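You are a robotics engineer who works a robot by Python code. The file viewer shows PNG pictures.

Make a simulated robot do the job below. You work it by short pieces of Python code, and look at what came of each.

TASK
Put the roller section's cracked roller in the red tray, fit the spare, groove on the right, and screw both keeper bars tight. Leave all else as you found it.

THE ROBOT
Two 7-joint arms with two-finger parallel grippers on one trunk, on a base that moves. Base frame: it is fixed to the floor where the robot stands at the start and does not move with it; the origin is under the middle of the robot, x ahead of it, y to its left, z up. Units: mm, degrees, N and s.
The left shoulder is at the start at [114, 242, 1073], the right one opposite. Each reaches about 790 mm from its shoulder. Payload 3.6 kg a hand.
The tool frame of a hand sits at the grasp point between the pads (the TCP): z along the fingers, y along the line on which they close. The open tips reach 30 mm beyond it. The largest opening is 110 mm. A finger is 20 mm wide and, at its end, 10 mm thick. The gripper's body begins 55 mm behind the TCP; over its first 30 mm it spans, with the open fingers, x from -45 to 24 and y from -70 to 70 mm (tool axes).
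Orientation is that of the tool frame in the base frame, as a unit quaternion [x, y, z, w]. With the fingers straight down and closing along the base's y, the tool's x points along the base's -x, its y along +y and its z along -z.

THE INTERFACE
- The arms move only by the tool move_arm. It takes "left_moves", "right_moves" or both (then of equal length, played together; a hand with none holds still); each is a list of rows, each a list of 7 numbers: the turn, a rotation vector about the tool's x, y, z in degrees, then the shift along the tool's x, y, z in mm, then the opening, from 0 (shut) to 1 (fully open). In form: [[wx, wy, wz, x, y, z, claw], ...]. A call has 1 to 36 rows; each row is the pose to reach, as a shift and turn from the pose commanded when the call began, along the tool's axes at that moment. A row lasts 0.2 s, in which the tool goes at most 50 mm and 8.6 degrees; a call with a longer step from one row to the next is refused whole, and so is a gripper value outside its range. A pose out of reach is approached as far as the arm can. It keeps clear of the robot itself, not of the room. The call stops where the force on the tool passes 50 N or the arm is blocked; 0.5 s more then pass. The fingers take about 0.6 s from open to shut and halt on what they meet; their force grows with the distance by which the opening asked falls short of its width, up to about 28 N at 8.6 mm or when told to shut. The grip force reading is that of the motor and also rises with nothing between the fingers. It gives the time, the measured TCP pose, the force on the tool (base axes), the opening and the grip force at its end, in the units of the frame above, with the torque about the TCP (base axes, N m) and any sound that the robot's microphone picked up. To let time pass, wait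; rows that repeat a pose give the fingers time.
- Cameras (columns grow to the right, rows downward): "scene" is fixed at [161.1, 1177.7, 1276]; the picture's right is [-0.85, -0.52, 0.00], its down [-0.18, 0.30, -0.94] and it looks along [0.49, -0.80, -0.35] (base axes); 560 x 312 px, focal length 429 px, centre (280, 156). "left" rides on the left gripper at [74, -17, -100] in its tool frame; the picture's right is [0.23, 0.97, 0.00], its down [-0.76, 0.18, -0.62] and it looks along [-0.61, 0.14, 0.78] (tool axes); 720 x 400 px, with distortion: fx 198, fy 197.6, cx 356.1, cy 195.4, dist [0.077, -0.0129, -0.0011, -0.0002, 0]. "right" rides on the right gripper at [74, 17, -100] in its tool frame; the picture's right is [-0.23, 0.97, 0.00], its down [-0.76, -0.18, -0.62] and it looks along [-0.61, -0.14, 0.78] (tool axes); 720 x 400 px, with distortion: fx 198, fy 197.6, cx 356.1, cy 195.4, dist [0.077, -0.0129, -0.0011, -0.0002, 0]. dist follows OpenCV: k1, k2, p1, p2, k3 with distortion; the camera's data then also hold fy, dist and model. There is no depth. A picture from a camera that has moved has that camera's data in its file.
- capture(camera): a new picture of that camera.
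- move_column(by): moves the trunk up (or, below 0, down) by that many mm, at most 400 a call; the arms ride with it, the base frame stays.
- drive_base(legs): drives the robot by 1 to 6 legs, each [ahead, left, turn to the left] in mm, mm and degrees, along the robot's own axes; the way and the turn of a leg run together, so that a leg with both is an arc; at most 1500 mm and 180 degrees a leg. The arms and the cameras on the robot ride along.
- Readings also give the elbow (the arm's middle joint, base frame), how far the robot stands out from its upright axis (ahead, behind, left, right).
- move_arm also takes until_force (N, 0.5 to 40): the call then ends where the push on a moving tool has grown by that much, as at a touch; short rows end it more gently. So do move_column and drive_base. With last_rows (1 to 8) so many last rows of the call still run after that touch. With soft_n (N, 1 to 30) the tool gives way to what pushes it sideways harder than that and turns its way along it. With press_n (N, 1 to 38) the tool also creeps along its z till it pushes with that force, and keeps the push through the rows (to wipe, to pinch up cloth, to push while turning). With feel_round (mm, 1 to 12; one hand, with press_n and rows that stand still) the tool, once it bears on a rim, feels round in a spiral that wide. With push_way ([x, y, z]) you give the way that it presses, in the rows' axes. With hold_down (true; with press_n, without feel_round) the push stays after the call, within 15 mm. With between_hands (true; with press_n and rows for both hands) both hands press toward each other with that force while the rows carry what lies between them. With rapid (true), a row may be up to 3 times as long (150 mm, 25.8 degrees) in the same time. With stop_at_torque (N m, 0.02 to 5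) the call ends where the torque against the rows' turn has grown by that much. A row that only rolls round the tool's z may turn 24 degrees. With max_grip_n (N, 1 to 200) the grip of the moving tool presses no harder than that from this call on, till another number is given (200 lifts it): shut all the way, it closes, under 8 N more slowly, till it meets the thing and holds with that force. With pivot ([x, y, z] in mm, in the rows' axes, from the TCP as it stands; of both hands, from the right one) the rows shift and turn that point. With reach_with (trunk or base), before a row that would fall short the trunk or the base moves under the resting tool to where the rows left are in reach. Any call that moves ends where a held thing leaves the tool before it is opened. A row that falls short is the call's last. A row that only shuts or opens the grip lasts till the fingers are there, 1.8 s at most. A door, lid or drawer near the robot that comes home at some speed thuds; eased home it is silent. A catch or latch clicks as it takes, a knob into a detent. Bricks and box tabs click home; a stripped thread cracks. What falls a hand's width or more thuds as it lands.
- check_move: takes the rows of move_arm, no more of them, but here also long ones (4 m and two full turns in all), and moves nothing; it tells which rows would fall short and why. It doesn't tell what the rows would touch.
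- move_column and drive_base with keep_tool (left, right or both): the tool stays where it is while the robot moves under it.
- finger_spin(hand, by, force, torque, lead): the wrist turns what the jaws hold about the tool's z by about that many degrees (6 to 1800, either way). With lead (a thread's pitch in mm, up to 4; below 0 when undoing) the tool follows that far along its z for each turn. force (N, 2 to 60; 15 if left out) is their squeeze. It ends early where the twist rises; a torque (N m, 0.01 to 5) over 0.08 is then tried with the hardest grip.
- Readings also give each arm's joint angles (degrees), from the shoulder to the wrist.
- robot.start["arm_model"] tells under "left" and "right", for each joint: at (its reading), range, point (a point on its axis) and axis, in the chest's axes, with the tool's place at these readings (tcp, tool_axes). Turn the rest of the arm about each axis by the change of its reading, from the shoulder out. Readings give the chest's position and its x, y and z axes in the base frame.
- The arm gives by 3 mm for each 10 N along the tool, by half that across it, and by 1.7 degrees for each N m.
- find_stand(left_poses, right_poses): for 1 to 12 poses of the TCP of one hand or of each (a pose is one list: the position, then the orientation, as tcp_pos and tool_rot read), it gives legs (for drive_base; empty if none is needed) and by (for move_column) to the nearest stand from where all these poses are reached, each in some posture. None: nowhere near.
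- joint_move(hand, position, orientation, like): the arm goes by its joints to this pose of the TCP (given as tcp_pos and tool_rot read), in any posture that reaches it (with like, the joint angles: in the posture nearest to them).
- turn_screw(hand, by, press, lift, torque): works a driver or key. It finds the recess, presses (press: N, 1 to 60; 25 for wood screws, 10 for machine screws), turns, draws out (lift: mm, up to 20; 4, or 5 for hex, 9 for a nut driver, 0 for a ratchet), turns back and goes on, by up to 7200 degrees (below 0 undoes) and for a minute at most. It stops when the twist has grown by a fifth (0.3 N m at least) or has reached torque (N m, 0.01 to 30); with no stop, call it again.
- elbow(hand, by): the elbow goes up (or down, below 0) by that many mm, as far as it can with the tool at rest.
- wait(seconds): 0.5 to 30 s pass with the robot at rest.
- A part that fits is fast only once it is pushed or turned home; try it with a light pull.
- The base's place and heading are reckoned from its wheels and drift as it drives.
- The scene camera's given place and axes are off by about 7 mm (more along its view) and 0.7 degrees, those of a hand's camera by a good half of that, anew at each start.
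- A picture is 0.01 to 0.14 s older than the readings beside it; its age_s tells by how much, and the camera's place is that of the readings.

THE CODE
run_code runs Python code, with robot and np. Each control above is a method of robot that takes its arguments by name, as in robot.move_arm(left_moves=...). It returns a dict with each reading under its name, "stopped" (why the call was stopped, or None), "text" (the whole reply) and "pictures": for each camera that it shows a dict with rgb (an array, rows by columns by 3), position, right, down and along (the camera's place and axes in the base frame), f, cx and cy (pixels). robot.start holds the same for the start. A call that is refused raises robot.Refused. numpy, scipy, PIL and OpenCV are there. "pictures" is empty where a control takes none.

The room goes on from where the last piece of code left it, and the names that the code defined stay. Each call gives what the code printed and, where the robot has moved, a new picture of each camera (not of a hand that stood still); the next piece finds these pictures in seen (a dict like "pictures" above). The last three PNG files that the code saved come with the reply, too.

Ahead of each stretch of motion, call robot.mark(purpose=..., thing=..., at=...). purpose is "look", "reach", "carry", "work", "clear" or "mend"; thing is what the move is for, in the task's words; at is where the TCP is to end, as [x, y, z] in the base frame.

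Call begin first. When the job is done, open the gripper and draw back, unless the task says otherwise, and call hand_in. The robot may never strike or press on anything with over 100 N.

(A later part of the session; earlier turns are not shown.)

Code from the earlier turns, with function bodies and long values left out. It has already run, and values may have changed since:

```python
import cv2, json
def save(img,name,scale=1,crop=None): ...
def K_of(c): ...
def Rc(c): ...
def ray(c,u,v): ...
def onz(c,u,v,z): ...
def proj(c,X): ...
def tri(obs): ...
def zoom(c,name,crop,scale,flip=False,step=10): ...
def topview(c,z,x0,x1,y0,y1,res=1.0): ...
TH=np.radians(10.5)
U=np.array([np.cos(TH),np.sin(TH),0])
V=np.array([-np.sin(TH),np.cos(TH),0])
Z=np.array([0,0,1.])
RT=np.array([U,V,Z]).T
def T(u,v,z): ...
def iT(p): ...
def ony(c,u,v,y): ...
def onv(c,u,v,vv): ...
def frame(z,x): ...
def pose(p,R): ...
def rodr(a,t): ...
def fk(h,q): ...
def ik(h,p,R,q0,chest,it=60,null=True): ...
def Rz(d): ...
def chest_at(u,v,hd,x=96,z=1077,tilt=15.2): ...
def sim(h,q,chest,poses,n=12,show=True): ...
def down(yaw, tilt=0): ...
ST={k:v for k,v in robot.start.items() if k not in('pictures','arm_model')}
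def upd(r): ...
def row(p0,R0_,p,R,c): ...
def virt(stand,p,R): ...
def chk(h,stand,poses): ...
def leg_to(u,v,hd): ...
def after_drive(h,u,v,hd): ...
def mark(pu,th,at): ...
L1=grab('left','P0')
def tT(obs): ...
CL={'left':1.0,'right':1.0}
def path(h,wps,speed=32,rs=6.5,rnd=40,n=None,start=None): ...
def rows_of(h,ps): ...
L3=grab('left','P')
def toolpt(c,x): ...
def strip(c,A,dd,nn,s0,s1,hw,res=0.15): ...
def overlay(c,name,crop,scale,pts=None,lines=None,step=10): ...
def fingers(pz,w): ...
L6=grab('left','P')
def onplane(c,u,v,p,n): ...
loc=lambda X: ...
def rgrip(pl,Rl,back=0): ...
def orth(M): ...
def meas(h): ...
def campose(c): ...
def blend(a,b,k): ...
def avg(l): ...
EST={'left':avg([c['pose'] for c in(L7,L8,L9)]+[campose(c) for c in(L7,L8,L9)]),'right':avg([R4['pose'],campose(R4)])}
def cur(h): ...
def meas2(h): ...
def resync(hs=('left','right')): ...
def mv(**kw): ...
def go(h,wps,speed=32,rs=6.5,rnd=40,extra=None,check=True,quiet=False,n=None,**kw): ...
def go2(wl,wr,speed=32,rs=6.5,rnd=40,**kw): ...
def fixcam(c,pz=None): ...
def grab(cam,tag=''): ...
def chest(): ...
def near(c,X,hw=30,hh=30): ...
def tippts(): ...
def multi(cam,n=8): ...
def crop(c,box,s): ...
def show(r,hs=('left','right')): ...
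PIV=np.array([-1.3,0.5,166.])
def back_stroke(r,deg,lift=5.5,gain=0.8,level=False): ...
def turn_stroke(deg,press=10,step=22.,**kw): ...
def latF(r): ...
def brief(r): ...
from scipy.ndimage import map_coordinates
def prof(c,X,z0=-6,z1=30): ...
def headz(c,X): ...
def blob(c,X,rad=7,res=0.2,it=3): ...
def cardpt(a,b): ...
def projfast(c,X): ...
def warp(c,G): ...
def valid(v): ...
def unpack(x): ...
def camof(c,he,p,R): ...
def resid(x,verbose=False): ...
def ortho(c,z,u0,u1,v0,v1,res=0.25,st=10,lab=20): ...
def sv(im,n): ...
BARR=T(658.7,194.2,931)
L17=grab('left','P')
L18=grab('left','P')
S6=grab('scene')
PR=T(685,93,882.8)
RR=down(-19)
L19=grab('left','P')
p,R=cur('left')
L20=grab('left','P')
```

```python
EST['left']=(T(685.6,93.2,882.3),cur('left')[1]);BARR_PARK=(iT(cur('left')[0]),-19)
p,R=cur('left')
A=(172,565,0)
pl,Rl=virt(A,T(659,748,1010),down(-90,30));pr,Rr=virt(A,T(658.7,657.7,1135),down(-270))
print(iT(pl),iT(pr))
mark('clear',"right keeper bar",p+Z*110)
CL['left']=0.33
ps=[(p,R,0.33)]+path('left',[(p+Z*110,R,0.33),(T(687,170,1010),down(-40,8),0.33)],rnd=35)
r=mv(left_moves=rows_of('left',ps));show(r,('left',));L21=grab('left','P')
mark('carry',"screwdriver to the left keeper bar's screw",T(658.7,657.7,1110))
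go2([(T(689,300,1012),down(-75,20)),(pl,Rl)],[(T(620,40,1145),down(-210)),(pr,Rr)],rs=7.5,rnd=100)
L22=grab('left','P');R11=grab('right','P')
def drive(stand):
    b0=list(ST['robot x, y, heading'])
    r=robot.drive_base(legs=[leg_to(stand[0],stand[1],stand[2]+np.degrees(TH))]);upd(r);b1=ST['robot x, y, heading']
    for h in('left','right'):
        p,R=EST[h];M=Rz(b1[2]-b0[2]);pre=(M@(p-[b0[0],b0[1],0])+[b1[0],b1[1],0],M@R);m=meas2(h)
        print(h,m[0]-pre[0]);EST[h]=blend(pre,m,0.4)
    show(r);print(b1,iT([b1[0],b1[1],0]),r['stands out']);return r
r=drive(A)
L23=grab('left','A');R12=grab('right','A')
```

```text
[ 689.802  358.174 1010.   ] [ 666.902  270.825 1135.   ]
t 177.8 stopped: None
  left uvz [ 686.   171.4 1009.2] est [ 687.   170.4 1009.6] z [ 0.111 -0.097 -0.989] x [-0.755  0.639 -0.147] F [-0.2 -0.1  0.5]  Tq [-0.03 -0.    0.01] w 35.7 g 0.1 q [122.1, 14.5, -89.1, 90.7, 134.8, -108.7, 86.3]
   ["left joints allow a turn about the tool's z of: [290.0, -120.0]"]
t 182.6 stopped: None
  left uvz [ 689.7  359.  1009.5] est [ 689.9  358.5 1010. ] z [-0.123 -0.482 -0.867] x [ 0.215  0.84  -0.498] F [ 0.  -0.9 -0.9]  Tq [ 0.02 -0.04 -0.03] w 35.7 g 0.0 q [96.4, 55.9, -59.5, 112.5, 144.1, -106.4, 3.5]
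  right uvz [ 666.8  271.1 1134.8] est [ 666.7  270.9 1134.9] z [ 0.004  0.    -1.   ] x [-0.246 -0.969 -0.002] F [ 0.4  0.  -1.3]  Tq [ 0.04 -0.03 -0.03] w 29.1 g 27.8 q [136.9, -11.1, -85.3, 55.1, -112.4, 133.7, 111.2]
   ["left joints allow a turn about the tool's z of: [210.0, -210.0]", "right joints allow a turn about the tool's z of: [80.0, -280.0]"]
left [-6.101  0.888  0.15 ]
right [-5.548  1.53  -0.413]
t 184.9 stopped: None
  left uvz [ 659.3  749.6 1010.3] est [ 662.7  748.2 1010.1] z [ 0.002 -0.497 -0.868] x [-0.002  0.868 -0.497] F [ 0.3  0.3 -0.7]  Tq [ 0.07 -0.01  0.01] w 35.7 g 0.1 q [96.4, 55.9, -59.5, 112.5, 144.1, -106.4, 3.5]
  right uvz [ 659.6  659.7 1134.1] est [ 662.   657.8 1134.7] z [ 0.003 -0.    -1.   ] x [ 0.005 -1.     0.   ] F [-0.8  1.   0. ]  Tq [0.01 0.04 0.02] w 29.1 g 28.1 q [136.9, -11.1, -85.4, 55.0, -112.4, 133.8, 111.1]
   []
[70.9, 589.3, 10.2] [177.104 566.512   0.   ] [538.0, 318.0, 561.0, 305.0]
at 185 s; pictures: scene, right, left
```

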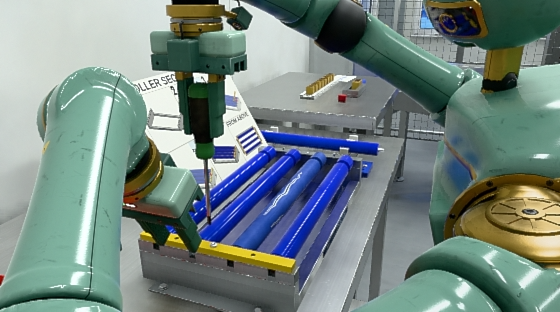

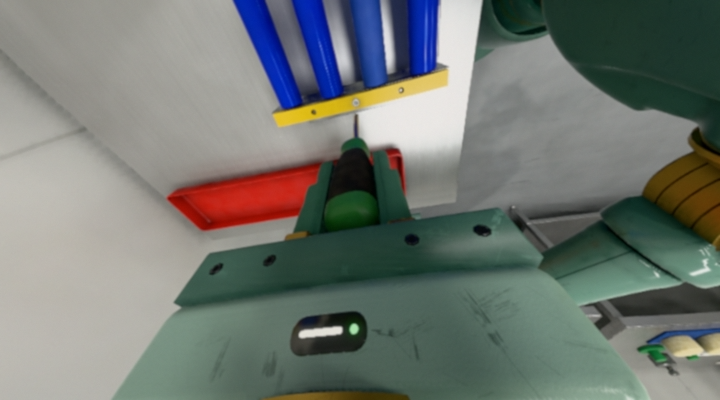

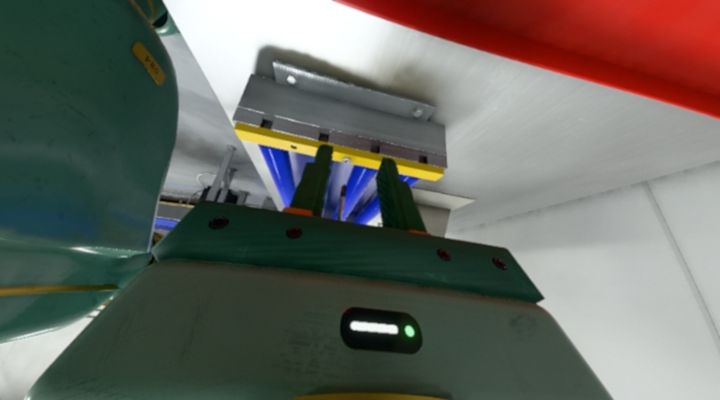

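```python
resync();L23=grab('left','A');R12=grab('right','A')
print(iT(ST['chest position']),ST['chest axes'],iT(cur('left')[0]),iT(cur('right')[0]))
BARL=T(658.8,657.7,931)
for c in(R12,L23):
    print([iT(b[2]).round(1) if b else None for b in[blob(c,X) for X in(BARL-64*U,BARL+64*U)]])
def tippts(): p,R=cur('right');return p+np.array([PIV-[0,0,15],PIV])@R.T
overlay(L23,'a.png',near(L23,BARL+Z*15,40,40),12,pts=np.vstack([tippts(),BARL+Z*4]),step=5)
overlay(R12,'b.png',near(R12,BARL,25,25),18,pts=np.vstack([tippts(),BARL+Z*4]),step=5)
sv(np.hstack([ortho(R12,885,450,1200,640,1000,0.8,20,100),ortho(L1,885,450,1200,640,1000,0.8,20,100),ortho(L6,885,450,1200,640,1000,0.8,20,100)]),'c.png')
```

```text
[ 271.87   564.203 1079.2  ] [[0.9501, 0.1704, -0.2614], [-0.1764, 0.9843, 0.0003], [0.2574, 0.0459, 0.9652]] [ 659.244  749.416 1010.181] [ 658.9    659.272 1134.463]
[array([593.9, 654.9, 931. ]), array([722.7, 654.3, 931. ])]
[array([594.5, 655.2, 931. ]), None]
at 185 s; pictures: a.png, b.png, c.png
```

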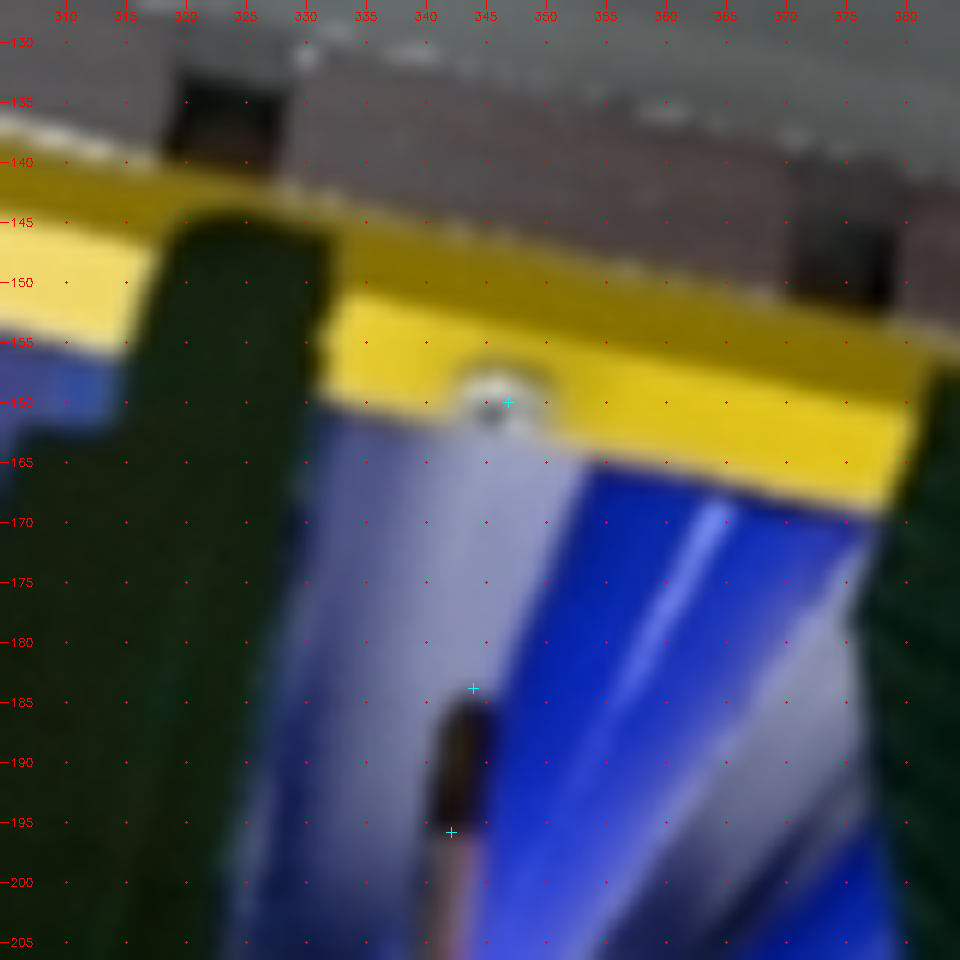

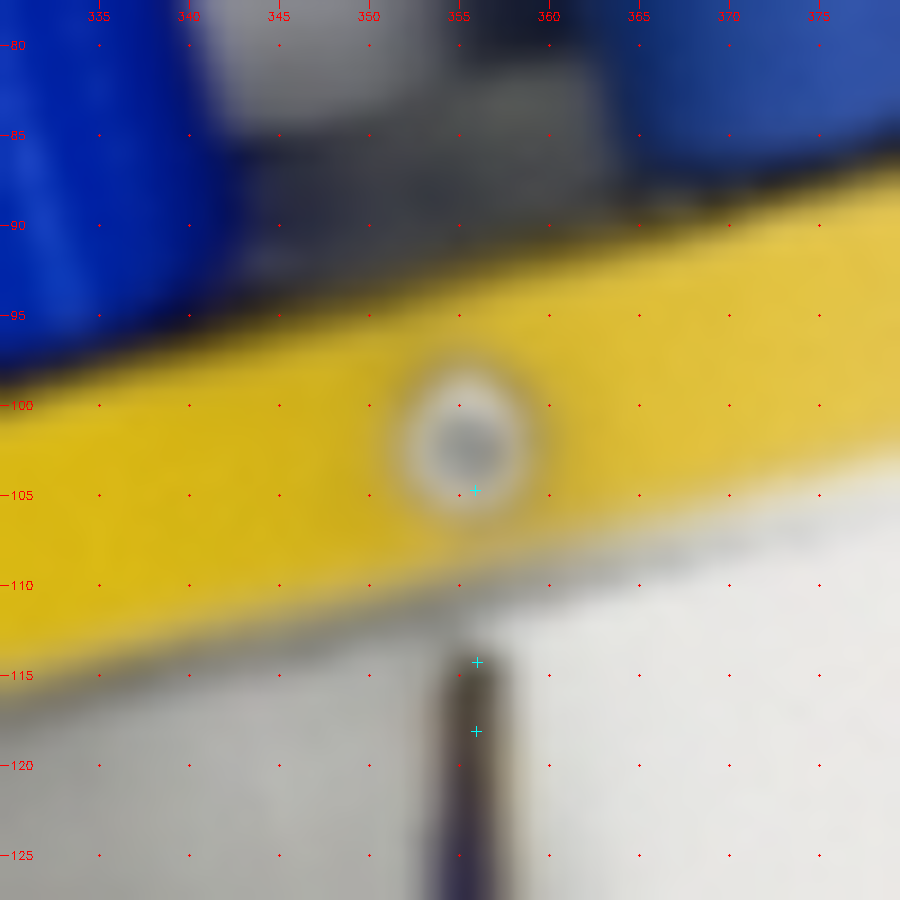

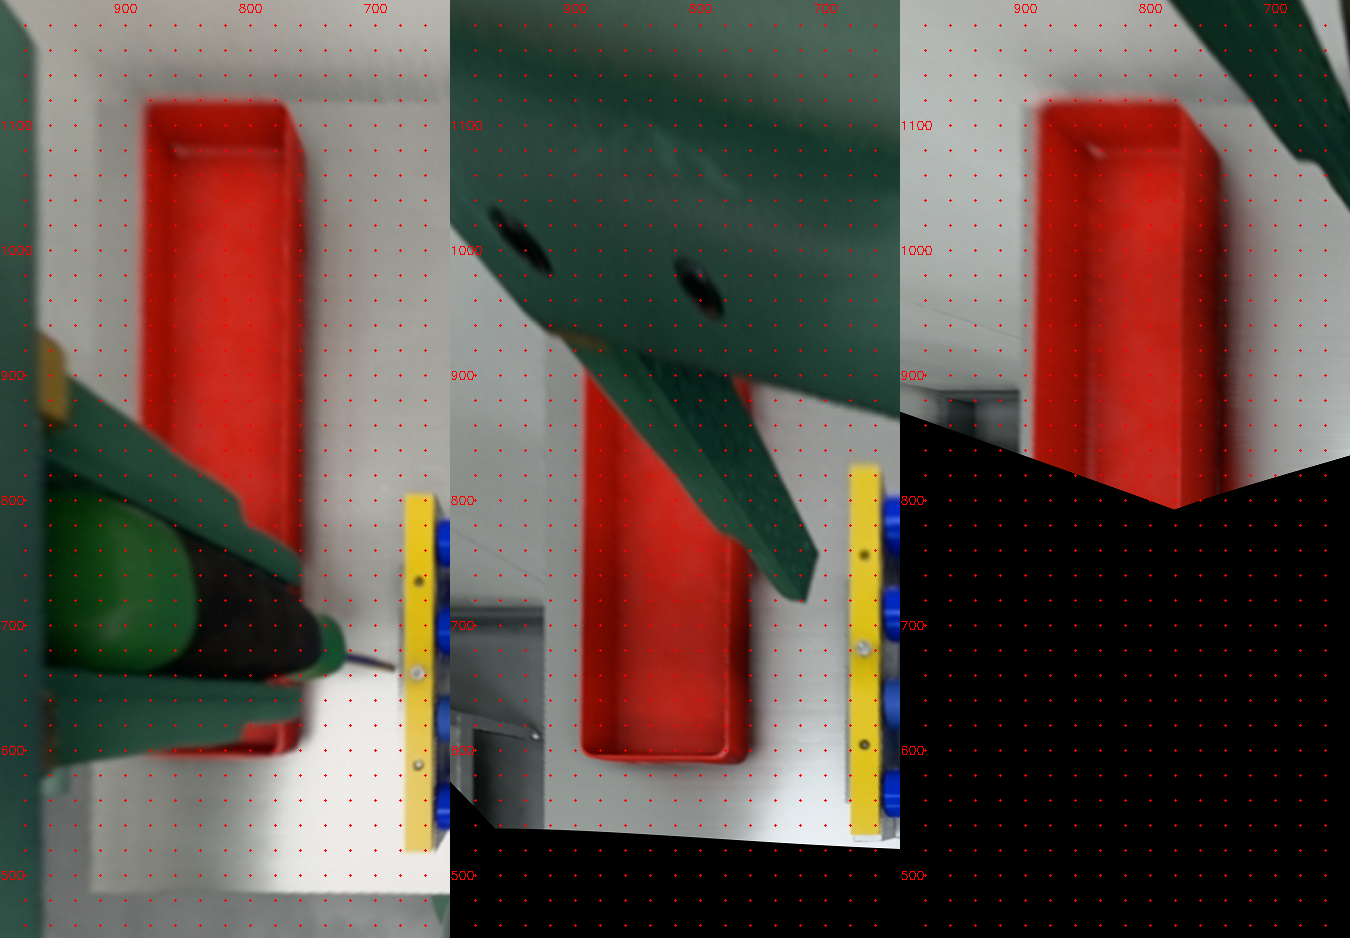

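```python
BARL=T(658.4,654.7,931)
Rr=down(-285);tg=BARL+Z*5-Rr@PIV
mark('work',"left keeper bar's screw",tg)
go('right',[(tg+Z*10,Rr),(tg,Rr)],speed=10,rnd=5)
L24=grab('left','A');R13=grab('right','A')
print([iT(b[2]).round(1) if b else None for b in[blob(R13,X) for X in(BARL-64*U,BARL+64*U)]],iT(tippts()[1]))
rows=[[0,0,0,0,0,0,0]]*2+[[0,0,-5.*k,0,0,0,0] for k in range(1,22)]
r=mv(right_moves=rows,press_n=12,stop_at_torque=0.15,pivot=list(PIV));brief(r)
L25=grab('left','A');R14=grab('right','A')
sv(np.hstack([crop(c,(328,145,362,191),10) for c in (L24,L25)]+[crop(c,(338,95,374,141),10) for c in (R13,R14)]),'a.png')
```

```text
t 186.3 stopped: None
  right uvz [ 658.8  654.  1102.3] est [ 658.4  653.4 1102.1] z [ 0.003 -0.001 -1.   ] x [-0.264 -0.965 -0.   ] F [ 0.4 -0.1  0.4]  Tq [0.02 0.02 0.02] w 29.1 g 28.5 q [131.5, -8.1, -83.1, 63.0, -115.3, 131.0, 132.6]
   ["right joints allow a turn about the tool's z of: [40.0, -300.0]"]
[array([594.1, 656.1, 931. ]), array([722.3, 654.9, 931. ])] [658.34  654.668 936.134]
191.8 None tip [656.7 653.9 932.6] z [-0.003  0.001 -1.   ] f(uvz) [ 0.2 -0.  11.1] Mz 0.06 q7 29.8 []
at 192 s; pictures: scene, right, a.png
```

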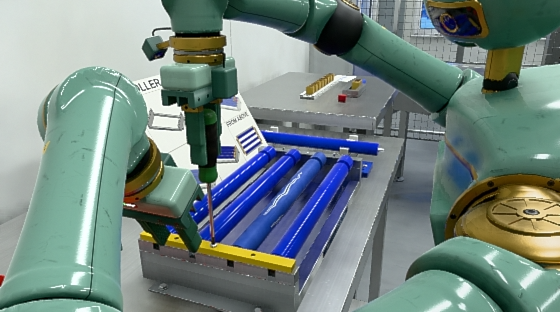

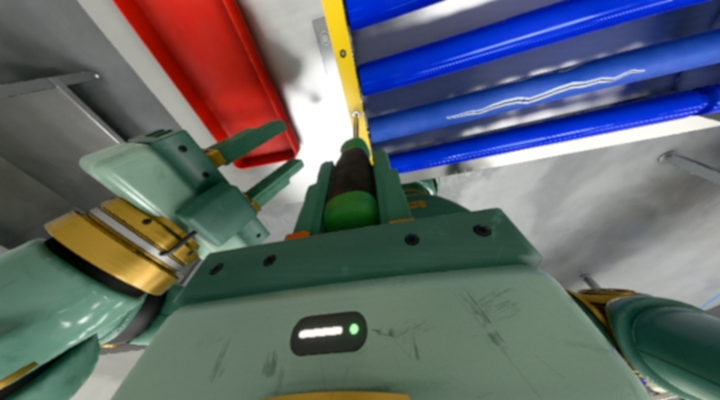

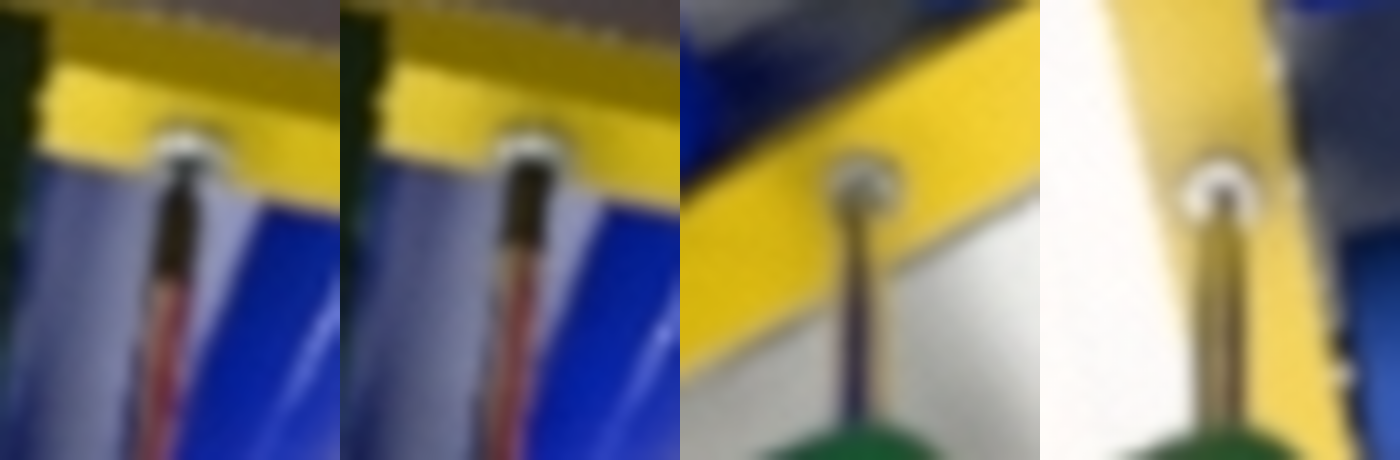

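```python
def headz(c,X):
    zs,o=prof(c,X,-6,14);g=np.gradient(o);k=np.argmax(o[:120]);return round(float(zs[k+np.argmin(g[k:])]),1)
XL=BARL+Z*4;h0=headz(L25,XL);print(h0)
r=turn_stroke(-180);brief(r);ims=[L25,grab('left','A')];print(headz(ims[-1],XL));tot=285
for i in range(7):
    r=back_stroke(r,270,gain=0.5);brief(r)
    r=turn_stroke(-270,press=9);brief(r);tot+=270;ims.append(grab('left','A'));hz=headz(ims[-1],XL);print(tot,hz)
    if r['stopped'] or np.linalg.norm(latF(r)[0][:2])>3 or (i==1 and hz-h0<0.8): break
sv(np.hstack([crop(c,(336,148,356,186),9) for c in ims]),'a.png')
```

```text
-1.0
194.5 None tip [658.8 655.3 933.2] z [-0.001  0.008 -1.   ] f(uvz) [-0.   0.7 10.7] Mz -0.01 q7 -148.0 []
-0.6
197.9 None tip [657.1 654.4 933.3] z [-0.003 -0.002 -1.   ] f(uvz) [ 0.1 -0.4  0.1] Mz 0.0 q7 119.9 []
201.4 None tip [659.4 655.1 933.4] z [ 0.005  0.007 -1.   ] f(uvz) [0.6 0.  8.1] Mz 0.01 q7 -147.9 []
555 0.6
204.8 None tip [657.9 654.8 933.3] z [ 0.002  0.004 -1.   ] f(uvz) [-0.2  0.6  0.3] Mz 0.02 q7 121.1 []
208.3 None tip [658.6 655.  933.5] z [ 0.001 -0.004 -1.   ] f(uvz) [ 0.1 -0.1  8.7] Mz -0.01 q7 -149.0 []
825 1.6
211.7 None tip [658.2 655.6 934.2] z [-0.002 -0.001 -1.   ] f(uvz) [-0.3 -0.1  0.9] Mz 0.02 q7 120.5 []
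215.2 None tip [658.5 654.9 934.8] z [-0.001 -0.001 -1.   ] f(uvz) [-0.4 -0.4  8.8] Mz -0.0 q7 -149.3 []
1095 1.6
218.6 None tip [657.5 654.9 934.9] z [-0.001  0.002 -1.   ] f(uvz) [-0.3  0.5 -0.3] Mz 0.03 q7 120.7 []
222.3 None tip [658.1 655.2 936. ] z [ 0.001  0.006 -1.   ] f(uvz) [-0.2  0.5  7.8] Mz -0.01 q7 -148.6 []
1365 2.3
225.5 None tip [657.5 654.8 935.6] z [-0.004  0.002 -1.   ] f(uvz) [-0.3  0.4  3.6] Mz -0.06 q7 120.5 []
229.0 None tip [659.2 654.3 936. ] z [ 0.     0.004 -1.   ] f(uvz) [0.1 0.4 7.4] Mz -0.0 q7 -148.6 []
1635 2.8
232.2 None tip [658.3 655.5 936.7] z [-0.002  0.003 -1.   ] f(uvz) [-0.4  0.3  2.7] Mz 0.0 q7 120.2 []
235.7 None tip [658.4 654.7 936.4] z [-0.002  0.006 -1.   ] f(uvz) [-0.   0.3  8. ] Mz -0.0 q7 -149.0 []
1905 3.4
239.2 None tip [658.1 654.1 936.9] z [ 0.     0.006 -1.   ] f(uvz) [0.2 0.4 0.9] Mz -0.0 q7 120.5 []
242.7 None tip [658.2 655.3 936.9] z [ 0.005  0.008 -1.   ] f(uvz) [0.4 0.4 7.6] Mz 0.01 q7 -148.5 []
2175 2.9
at 243 s; pictures: scene, right, a.png
```

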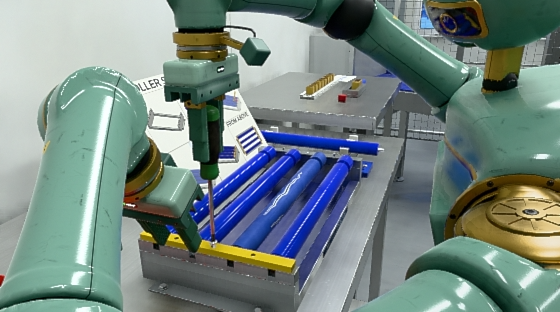

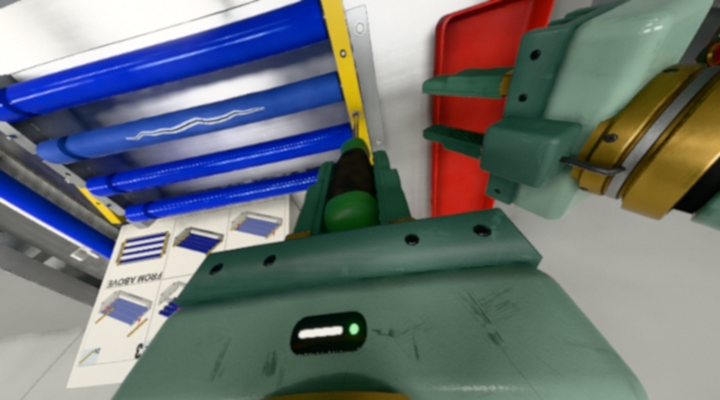

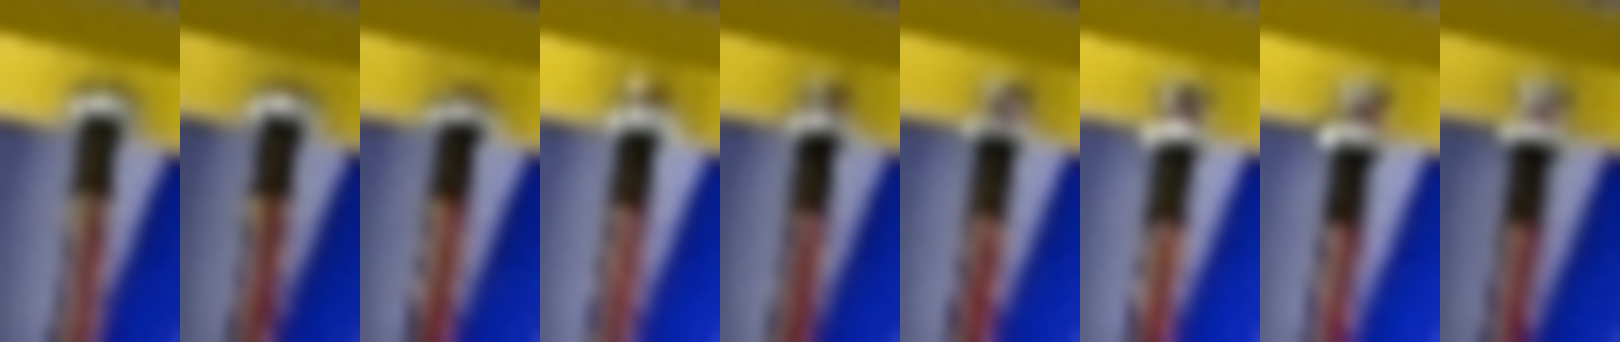

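```python
R15=grab('right','A')
r=back_stroke(r,270,gain=0.5);brief(r)
r=turn_stroke(-270,press=8);brief(r);tot+=270;ims.append(grab('left','A'))
def edge2(c,X):
    zs=np.arange(8,26,0.05);uv=proj(c,X+zs[:,None]*Z);o=sum(map_coordinates(c['rgb'][...,0].astype(float),[uv[:,1],uv[:,0]+d],order=3) for d in(-1,0,1))
    m=(o[:30].mean()+o[-40:].mean())/2;return round(float(zs[np.argmax(o>m)]),2)
print([headz(c,XL) for c in ims],[edge2(c,XL) for c in ims])
sv(np.hstack([crop(c,(336,148,356,186),14) for c in ims[-5:]]),'a.png')
```

```text
246.4 None tip [657.8 655.4 936.5] z [-0.004  0.001 -1.   ] f(uvz) [-0.3 -0.4  1.8] Mz 0.0 q7 119.7 []
249.9 None tip [659.6 655.1 937.1] z [ 0.006 -0.002 -1.   ] f(uvz) [0.4 0.  5.5] Mz 0.01 q7 -148.9 []
[-1.0, -0.6, 0.6, 1.6, 1.6, 2.3, 2.8, 3.4, 2.9, 3.7] [11.45, 12.0, 12.6, 13.55, 13.75, 14.25, 15.45, 15.65, 15.5, 15.75]
at 250 s; pictures: scene, a.png
```

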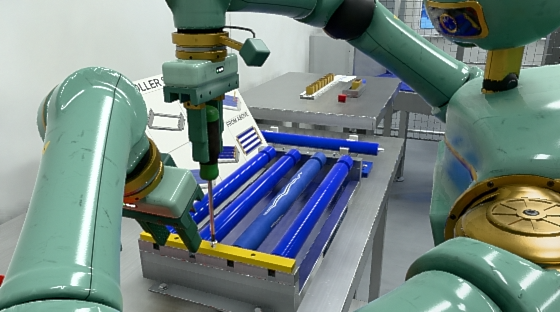

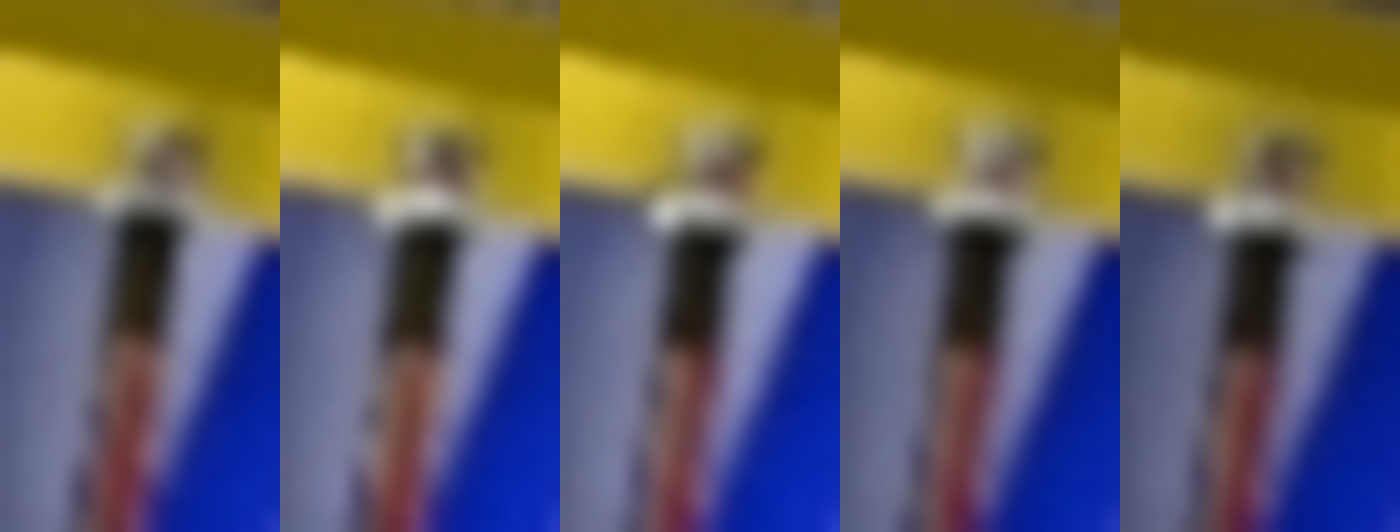

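```python
# table frame with an offset, re-fitted after each drive
ORG=np.zeros(3)
def W(u,v,z): return ORG+T(u,v,z)
def iW(p): return iT(np.array(p,float)-ORG)
def set_frame(dth,true_uv,seen_xyz):
    global TH,U,V,RT,ORG
    TH=TH+np.radians(dth);U=np.array([np.cos(TH),np.sin(TH),0]);V=np.array([-np.sin(TH),np.cos(TH),0]);RT=np.array([U,V,Z]).T
    ORG=(np.array(seen_xyz)-T(*true_uv,0))*[1,1,0];print('TH',np.degrees(TH),'ORG',ORG)
set_frame(-0.3,(658.7,657.7),T(658.3,655,931))
def show(r,hs=('left','right')):
    upd(r); print('t',r['time'],'stopped:',r['stopped'])
    for h in hs:
        p,R=meas(h); print(' ',h,'uvz',iW(p).round(1),'est',iW(cur(h)[0]).round(1),'z',iT(R[:,2]).round(3),'x',iT(R[:,0]).round(3),'F',iT(r[h+'_wrist_force']).round(1),('Fm',iT(r[h+'_mean force']).round(2)) if h+'_mean force' in r else '','Tq',iT(r[h+'_torque']).round(2),'w',r[h+'_grip_width'],'g',r[h+'_grasp_force'],'q',r[h+'_joint angles'],'el',iW(r[h+'_elbow']).round(0))
    std=('time','trunk','stands','chest','robot x','stopped','left joints','right joints')+tuple(h+'_'+k for h in('left','right') for k in('tcp_pos','tool_rot','wrist_force','torque','grip_width','grasp_force','joint angles','elbow','mean force'))
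    ex=[l for l in r['text'].split('\n') if not l.startswith(std)]
    if ex: print('  ',ex)
def brief(r):
    f,M=latF(r);p,R=meas2('right');print(r['time'],r['stopped'],'tip',iW(p+R@PIV).round(1),'z',iT(R[:,2]).round(3),'f(uvz)',iT(R@f).round(1),'Mz',M[2].round(2),'q7',r['right_joint angles'][6],'w',r['right_grip_width'],[l for l in r['text'].split('\n') if 'sound' in l or 'hear' in l])
def leg_to(u,v,hd):
    x,y,h0=ST['robot x, y, heading'];dh=hd-h0;dd=Rz(-h0-dh/2)@(W(u,v,0)-np.array([x,y,0]))
    k=1 if abs(dh)<1e-3 else np.radians(dh/2)/np.sin(np.radians(dh/2))
    return [float(dd[0]*k),float(dd[1]*k),float(dh)]
def virt(stand,p,R):
    u,v,hd=stand; x,y,h0=ST['robot x, y, heading']
    M=Rz(h0-(hd+np.degrees(TH))); return np.array([x,y,0])+M@(p-W(u,v,0)),M@R
def holes(c,v): return [iW(b[2]).round(1) if b else None for b in[blob(c,W(u,v,931)) for u in(594.7,722.7)]]
p,R=meas2('right');EST['right']=(p-Z*1.7,R)
chk('right',None,[(p+Z*45,R),(W(590,140,1150),down(-120))])
mark('clear',"left keeper bar's screw",W(590,140,1150))
go('right',[(p+Z*45,R),(W(635,500,1150),down(-25))],rnd=25)
BARL=W(658.7,657.7,931)
mark('reach',"left keeper bar",BARL+Z*22)
go2([(W(659,680,1005),down(-25,8),0.34),(BARL+Z*60,down(0),0.34),(BARL+Z*38,down(0),0.34)],[(W(590,140,1150),down(-120))],rs=7.5,rnd=20)
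L26=grab('left','A');print(holes(L26,657.7))
```

```text
TH 10.2 ORG [-3.909  0.046  0.   ]
right None every row is in reach
t 251.9 stopped: None
  right uvz [ 634.6  498.9 1147.4] est [ 635.1  499.7 1149.1] z [-0.004  0.008 -1.   ] x [-0.905  0.425  0.007] F [-0.1  0.1 -1.3]  Tq [0.03 0.04 0.03] w 29.1 g 28.2 q [150.3, 19.8, -100.4, 89.1, -88.0, 119.1, -127.4] el [ 508.  243. 1284.]
t 256.2 stopped: None
  left uvz [658.2 657.8 969.2] est [658.7 657.7 969. ] z [-0.002 -0.002 -1.   ] x [-1.     0.004  0.002] F [ 0.1 -0.2 -0.1]  Tq [-0.01  0.   -0.05] w 35.7 g 0.1 q [125.3, 28.9, -98.5, 106.9, 140.2, -104.4, 108.8] el [ 562.  929. 1169.]
  right uvz [ 591.   140.7 1146.2] est [ 590.2  140.1 1149.1] z [ 0.  0. -1.] x [0.498 0.867 0.   ] F [ 0.1 -0.  -1.2]  Tq [0.01 0.02 0.02] w 29.1 g 28.1 q [170.6, 68.6, -120.8, 97.7, -136.1, 162.4, -103.5] el [ 362.   43. 1192.]
[array([595.6, 657.4, 931. ]), array([723.2, 657.5, 931. ])]
at 256 s; pictures: scene, right, left
```

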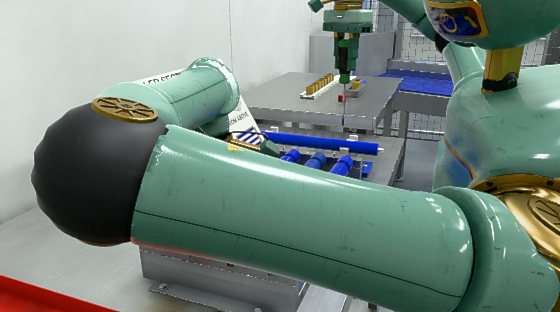

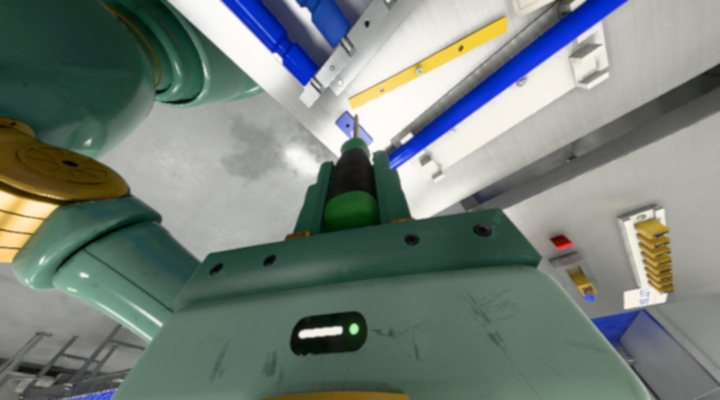

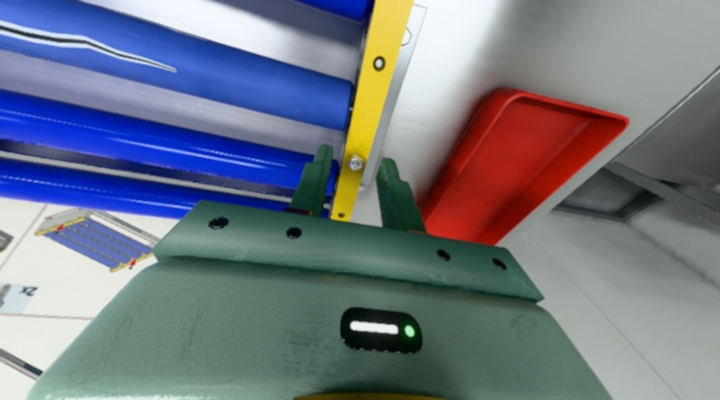

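```python
R16=grab('right','A')
go('left',[(BARL+T(0.6,-0.2,22.8),down(0),0.28)],speed=10,extra=[0,0])
BARL_POSE=cur('left');L27=grab('left','A')
mark('carry',"left keeper bar",W(659,732,883))
p,R=cur('left')
r=go('left',[(p+Z*22,R)],speed=4,until_force=10)
L28=grab('left','A')
sv(np.hstack([crop(c,(300,30,420,230),5) for c in(L27,L28)]),'a.png')
```

```text
t 257.8 stopped: None
  left uvz [660.1 657.2 954.2] est [659.6 657.4 953.7] z [-0.004 -0.002 -1.   ] x [-1.    -0.004  0.004] F [0.3 0.6 0.4] ('Fm', array([ 0.32, -0.43,  0.42])) Tq [ 0.03 -0.06  0.03] w 17.8 g 27.2 q [123.5, 28.9, -99.1, 107.3, 137.6, -102.9, 108.9] el [ 564.  930. 1159.]
t 259.7 stopped: None
  left uvz [658.4 656.9 975. ] est [659.5 657.2 975.5] z [-0.004 -0.002 -1.   ] x [-1.    -0.004  0.004] F [-0.9  0.2 -0.7]  Tq [-0.02 -0.03 -0.02] w 17.8 g 27.7 q [125.5, 28.8, -97.6, 106.4, 141.4, -105.9, 109.7] el [ 561.  931. 1170.]
at 260 s; pictures: scene, left, a.png
```

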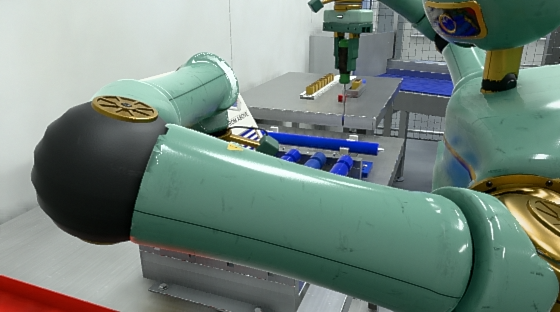

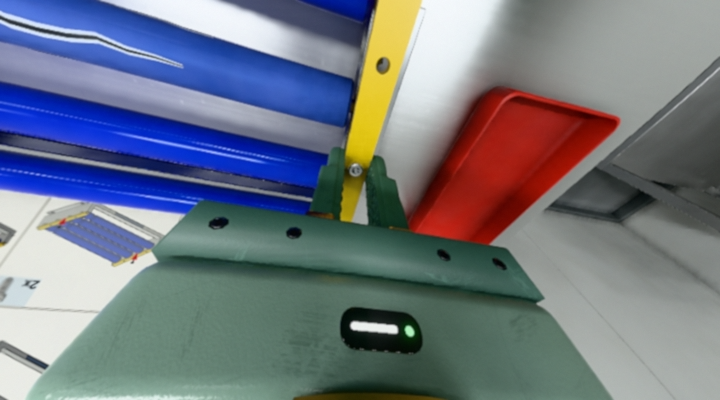

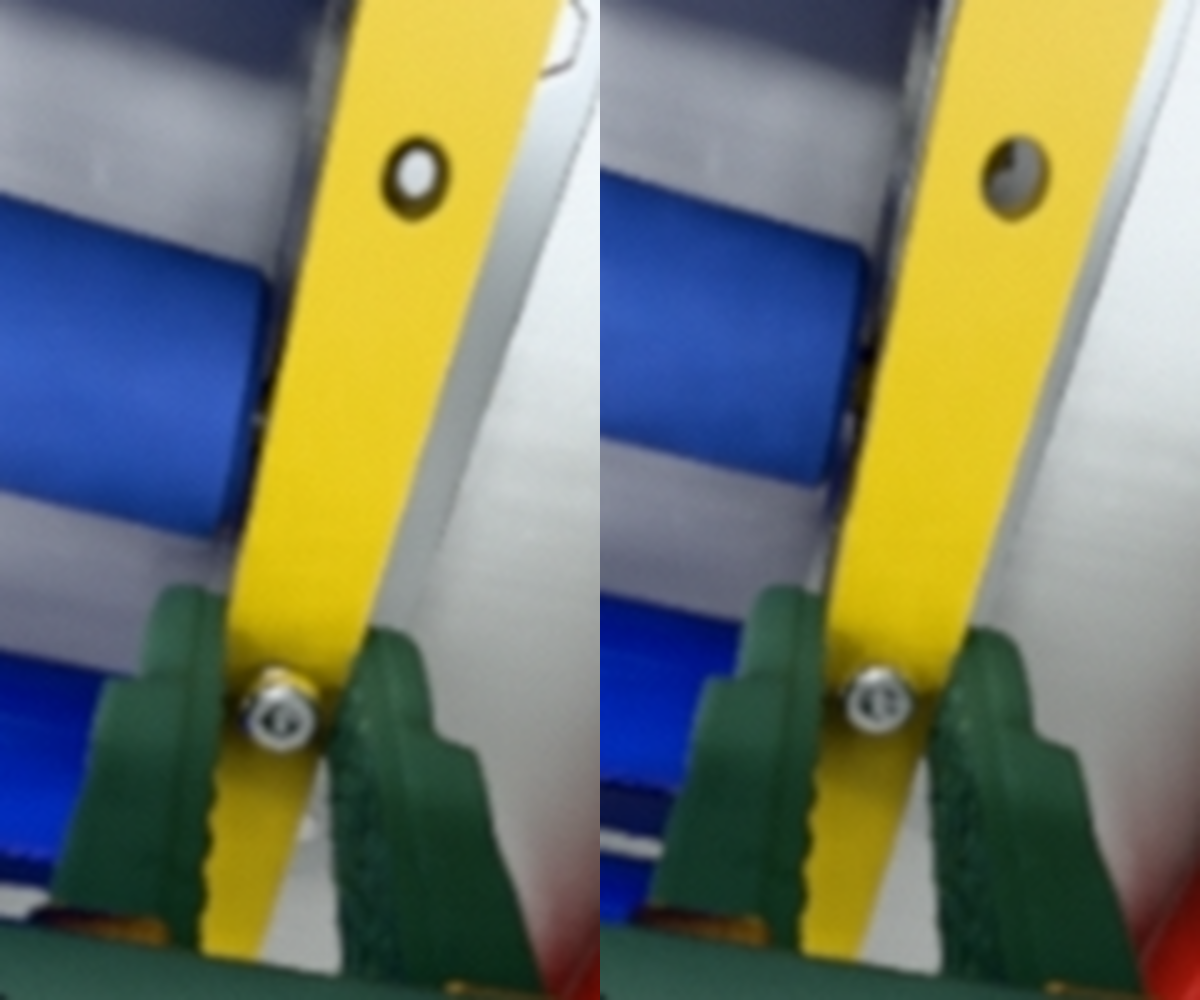

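```python
PLk=W(659,724,882.5)
go('left',[(W(659,724,980),R),(PLk+Z*9,R)],speed=24,rnd=28)
L29=grab('left','A')
r=go('left',[(PLk-Z*3,R)],speed=2.5,until_force=3)
L30=grab('left','A')
sv(np.hstack([ortho(c,890,560,900,690,920,0.45,10,20) for c in(L26,L29,R15)]),'a.png')
```

```text
t 261.7 stopped: None
  left uvz [657.4 725.3 891.7] est [658.8 724.2 891.4] z [-0.004 -0.002 -1.   ] x [-1.    -0.004  0.004] F [ 0.5 -0.5 -0.9]  Tq [-0.01 -0.02  0.  ] w 17.8 g 27.9 q [115.0, 41.1, -100.4, 114.1, 126.3, -100.5, 103.3] el [ 544.  988. 1111.]
t 263.6 stopped: stopped in row 6 (left hand): the force on the tool changed by as much as was asked; the commanded pose now lies on the row's line, as far along as the tool got
  left uvz [659.4 724.3 880.8] est [660.1 724.2 881.1] z [-0.002 -0.002 -1.   ] x [-1.    -0.004  0.002] F [0.  0.1 0.3]  Tq [-0.02  0.07  0.06] w 17.8 g 28.4 q [113.7, 40.9, -100.6, 113.9, 124.7, -99.7, 102.9] el [ 544.  987. 1107.]
at 264 s; pictures: scene, left, a.png
```

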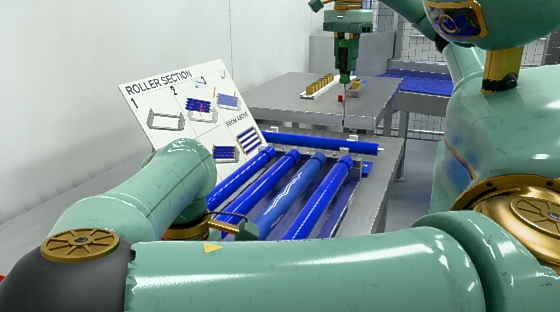

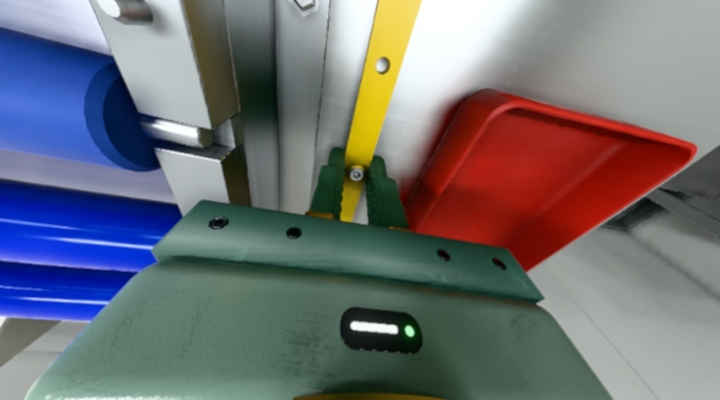

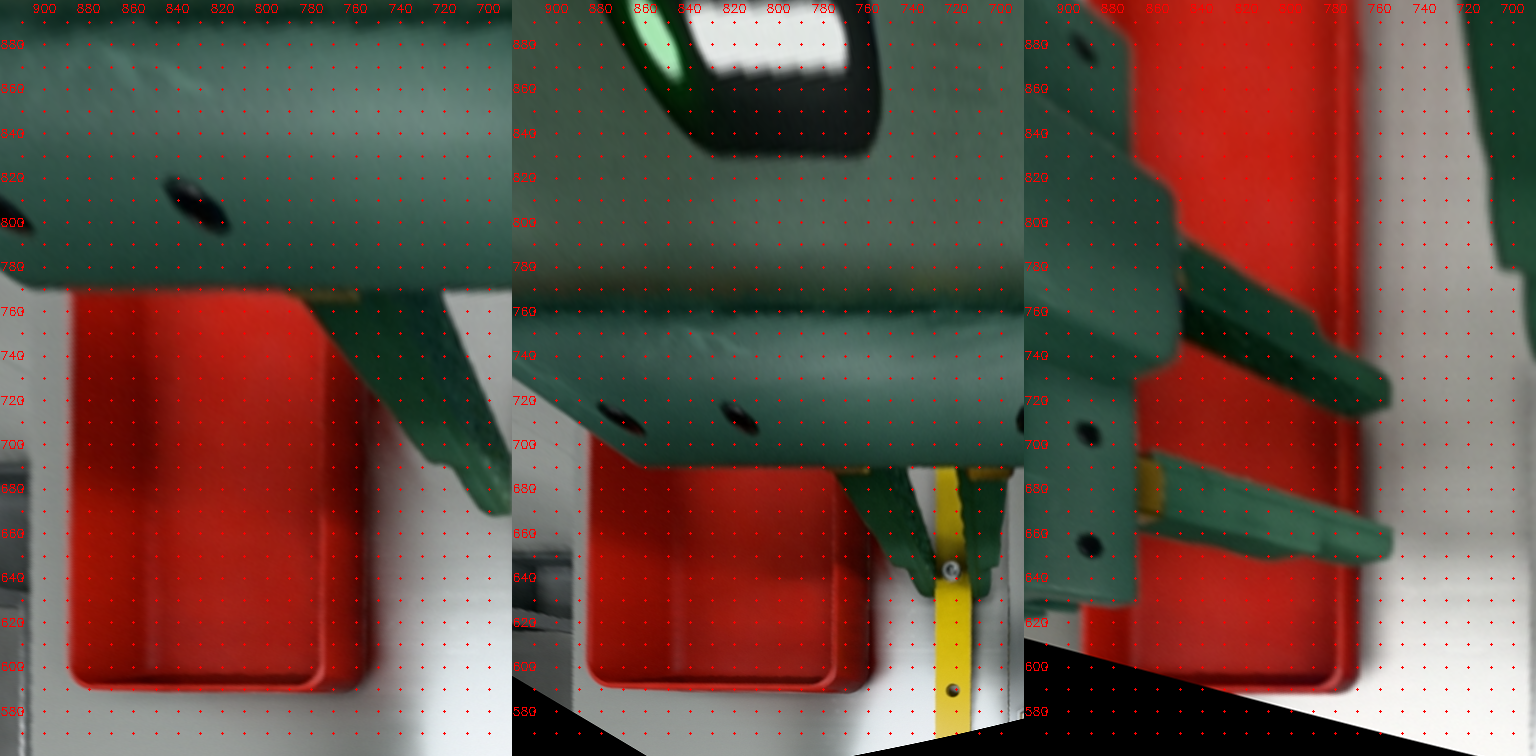

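```python
def ortho(c,z,u0,u1,v0,v1,res=0.25,st=10,lab=20,fr=None):
    o,UU,VV=fr or (ORG,U,V)
    us=np.arange(u1,u0,-res);vs=np.arange(v1,v0,-res)
    im=warp(c,o+Z*z+us[:,None,None]*UU+vs[None,:,None]*VV)
    for u in range(int(u0//st+1)*st,int(u1),st):
        if u%lab==0: cv2.putText(im,str(u),(0,int((u1-u)/res)+4),0,0.4,(0,255,0),1)
        for v in range(int(v0//st+1)*st,int(v1),st): cv2.circle(im,(int(round((v1-v)/res)),int(round((u1-u)/res))),1,(0,255,0),-1)
    for v in range(int(v0//lab+1)*lab,int(v1),lab): cv2.putText(im,str(v),(int((v1-v)/res)-12,12),0,0.4,(0,255,0),1)
    return im
FP=(np.zeros(3),Rz(10.5)[:,0],Rz(10.5)[:,1]);FA=(ORG.copy(),U.copy(),V.copy())
sv(np.hstack([ortho(c,892,1000,1160,730,920,0.4,10,20,fr=f) for c,f in((L3,FP),(L6,FP),(R12,FA))]),'a.png')
EST['left']=(W(659.2,724.2,881.3),cur('left')[1]);BARL_PARK=(iW(cur('left')[0]),0.2)
p,R=cur('left');CL['left']=0.29
Rg=down(-90,12);RC=W(626.7,426,915);Pg=RC-19*Rg[:,2]
mark('clear',"left keeper bar",p+Z*110)
ps=[(p,R,0.29)]+path('left',[(p+Z*112,R,0.29),(W(652,680,1005),down(-15,2),0.34)],rnd=30)
r=mv(left_moves=rows_of('left',ps));show(r,('left',));L31=grab('left','A')
mark('reach',"cracked roller",Pg)
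go('left',[(Pg+Z*70,Rg,0.44),(Pg+Z*42,Rg,0.44)],rnd=25,rs=7.5)
L32=grab('left','A')
sv(ortho(L32,915,520,800,150,560,0.35),'b.png')
sv(np.hstack([ortho(L31,921,560,760,610,710,0.2),ortho(L31,860,560,760,680,780,0.2),ortho(R16,921,560,760,150,250,0.2)]),'c.png')
```

```text
t 266.2 stopped: None
  left uvz [ 651.7  681.  1004.8] est [ 652.   680.4 1005. ] z [ 0.042 -0.003 -0.999] x [-0.964  0.263 -0.042] F [-0.4 -0.1 -0.9]  Tq [ 0.01  0.04 -0.01] w 37.9 g 0.1 q [128.3, 33.7, -94.9, 110.1, 144.1, -109.9, 96.1] el [ 547.  954. 1180.]
t 269.3 stopped: None
  left uvz [623.5 428.3 976.8] est [626.  429.5 976. ] z [-0.003 -0.204 -0.979] x [ 0.004  0.979 -0.204] F [-0.3  1.1  0.5]  Tq [ 0.03 -0.01 -0.02] w 47.1 g 0.0 q [106.6, -5.5, -75.2, 85.0, 127.6, -113.6, 37.9] el [ 600.  749. 1088.]
at 269 s; pictures: scene, left, a.png, b.png, c.png
```

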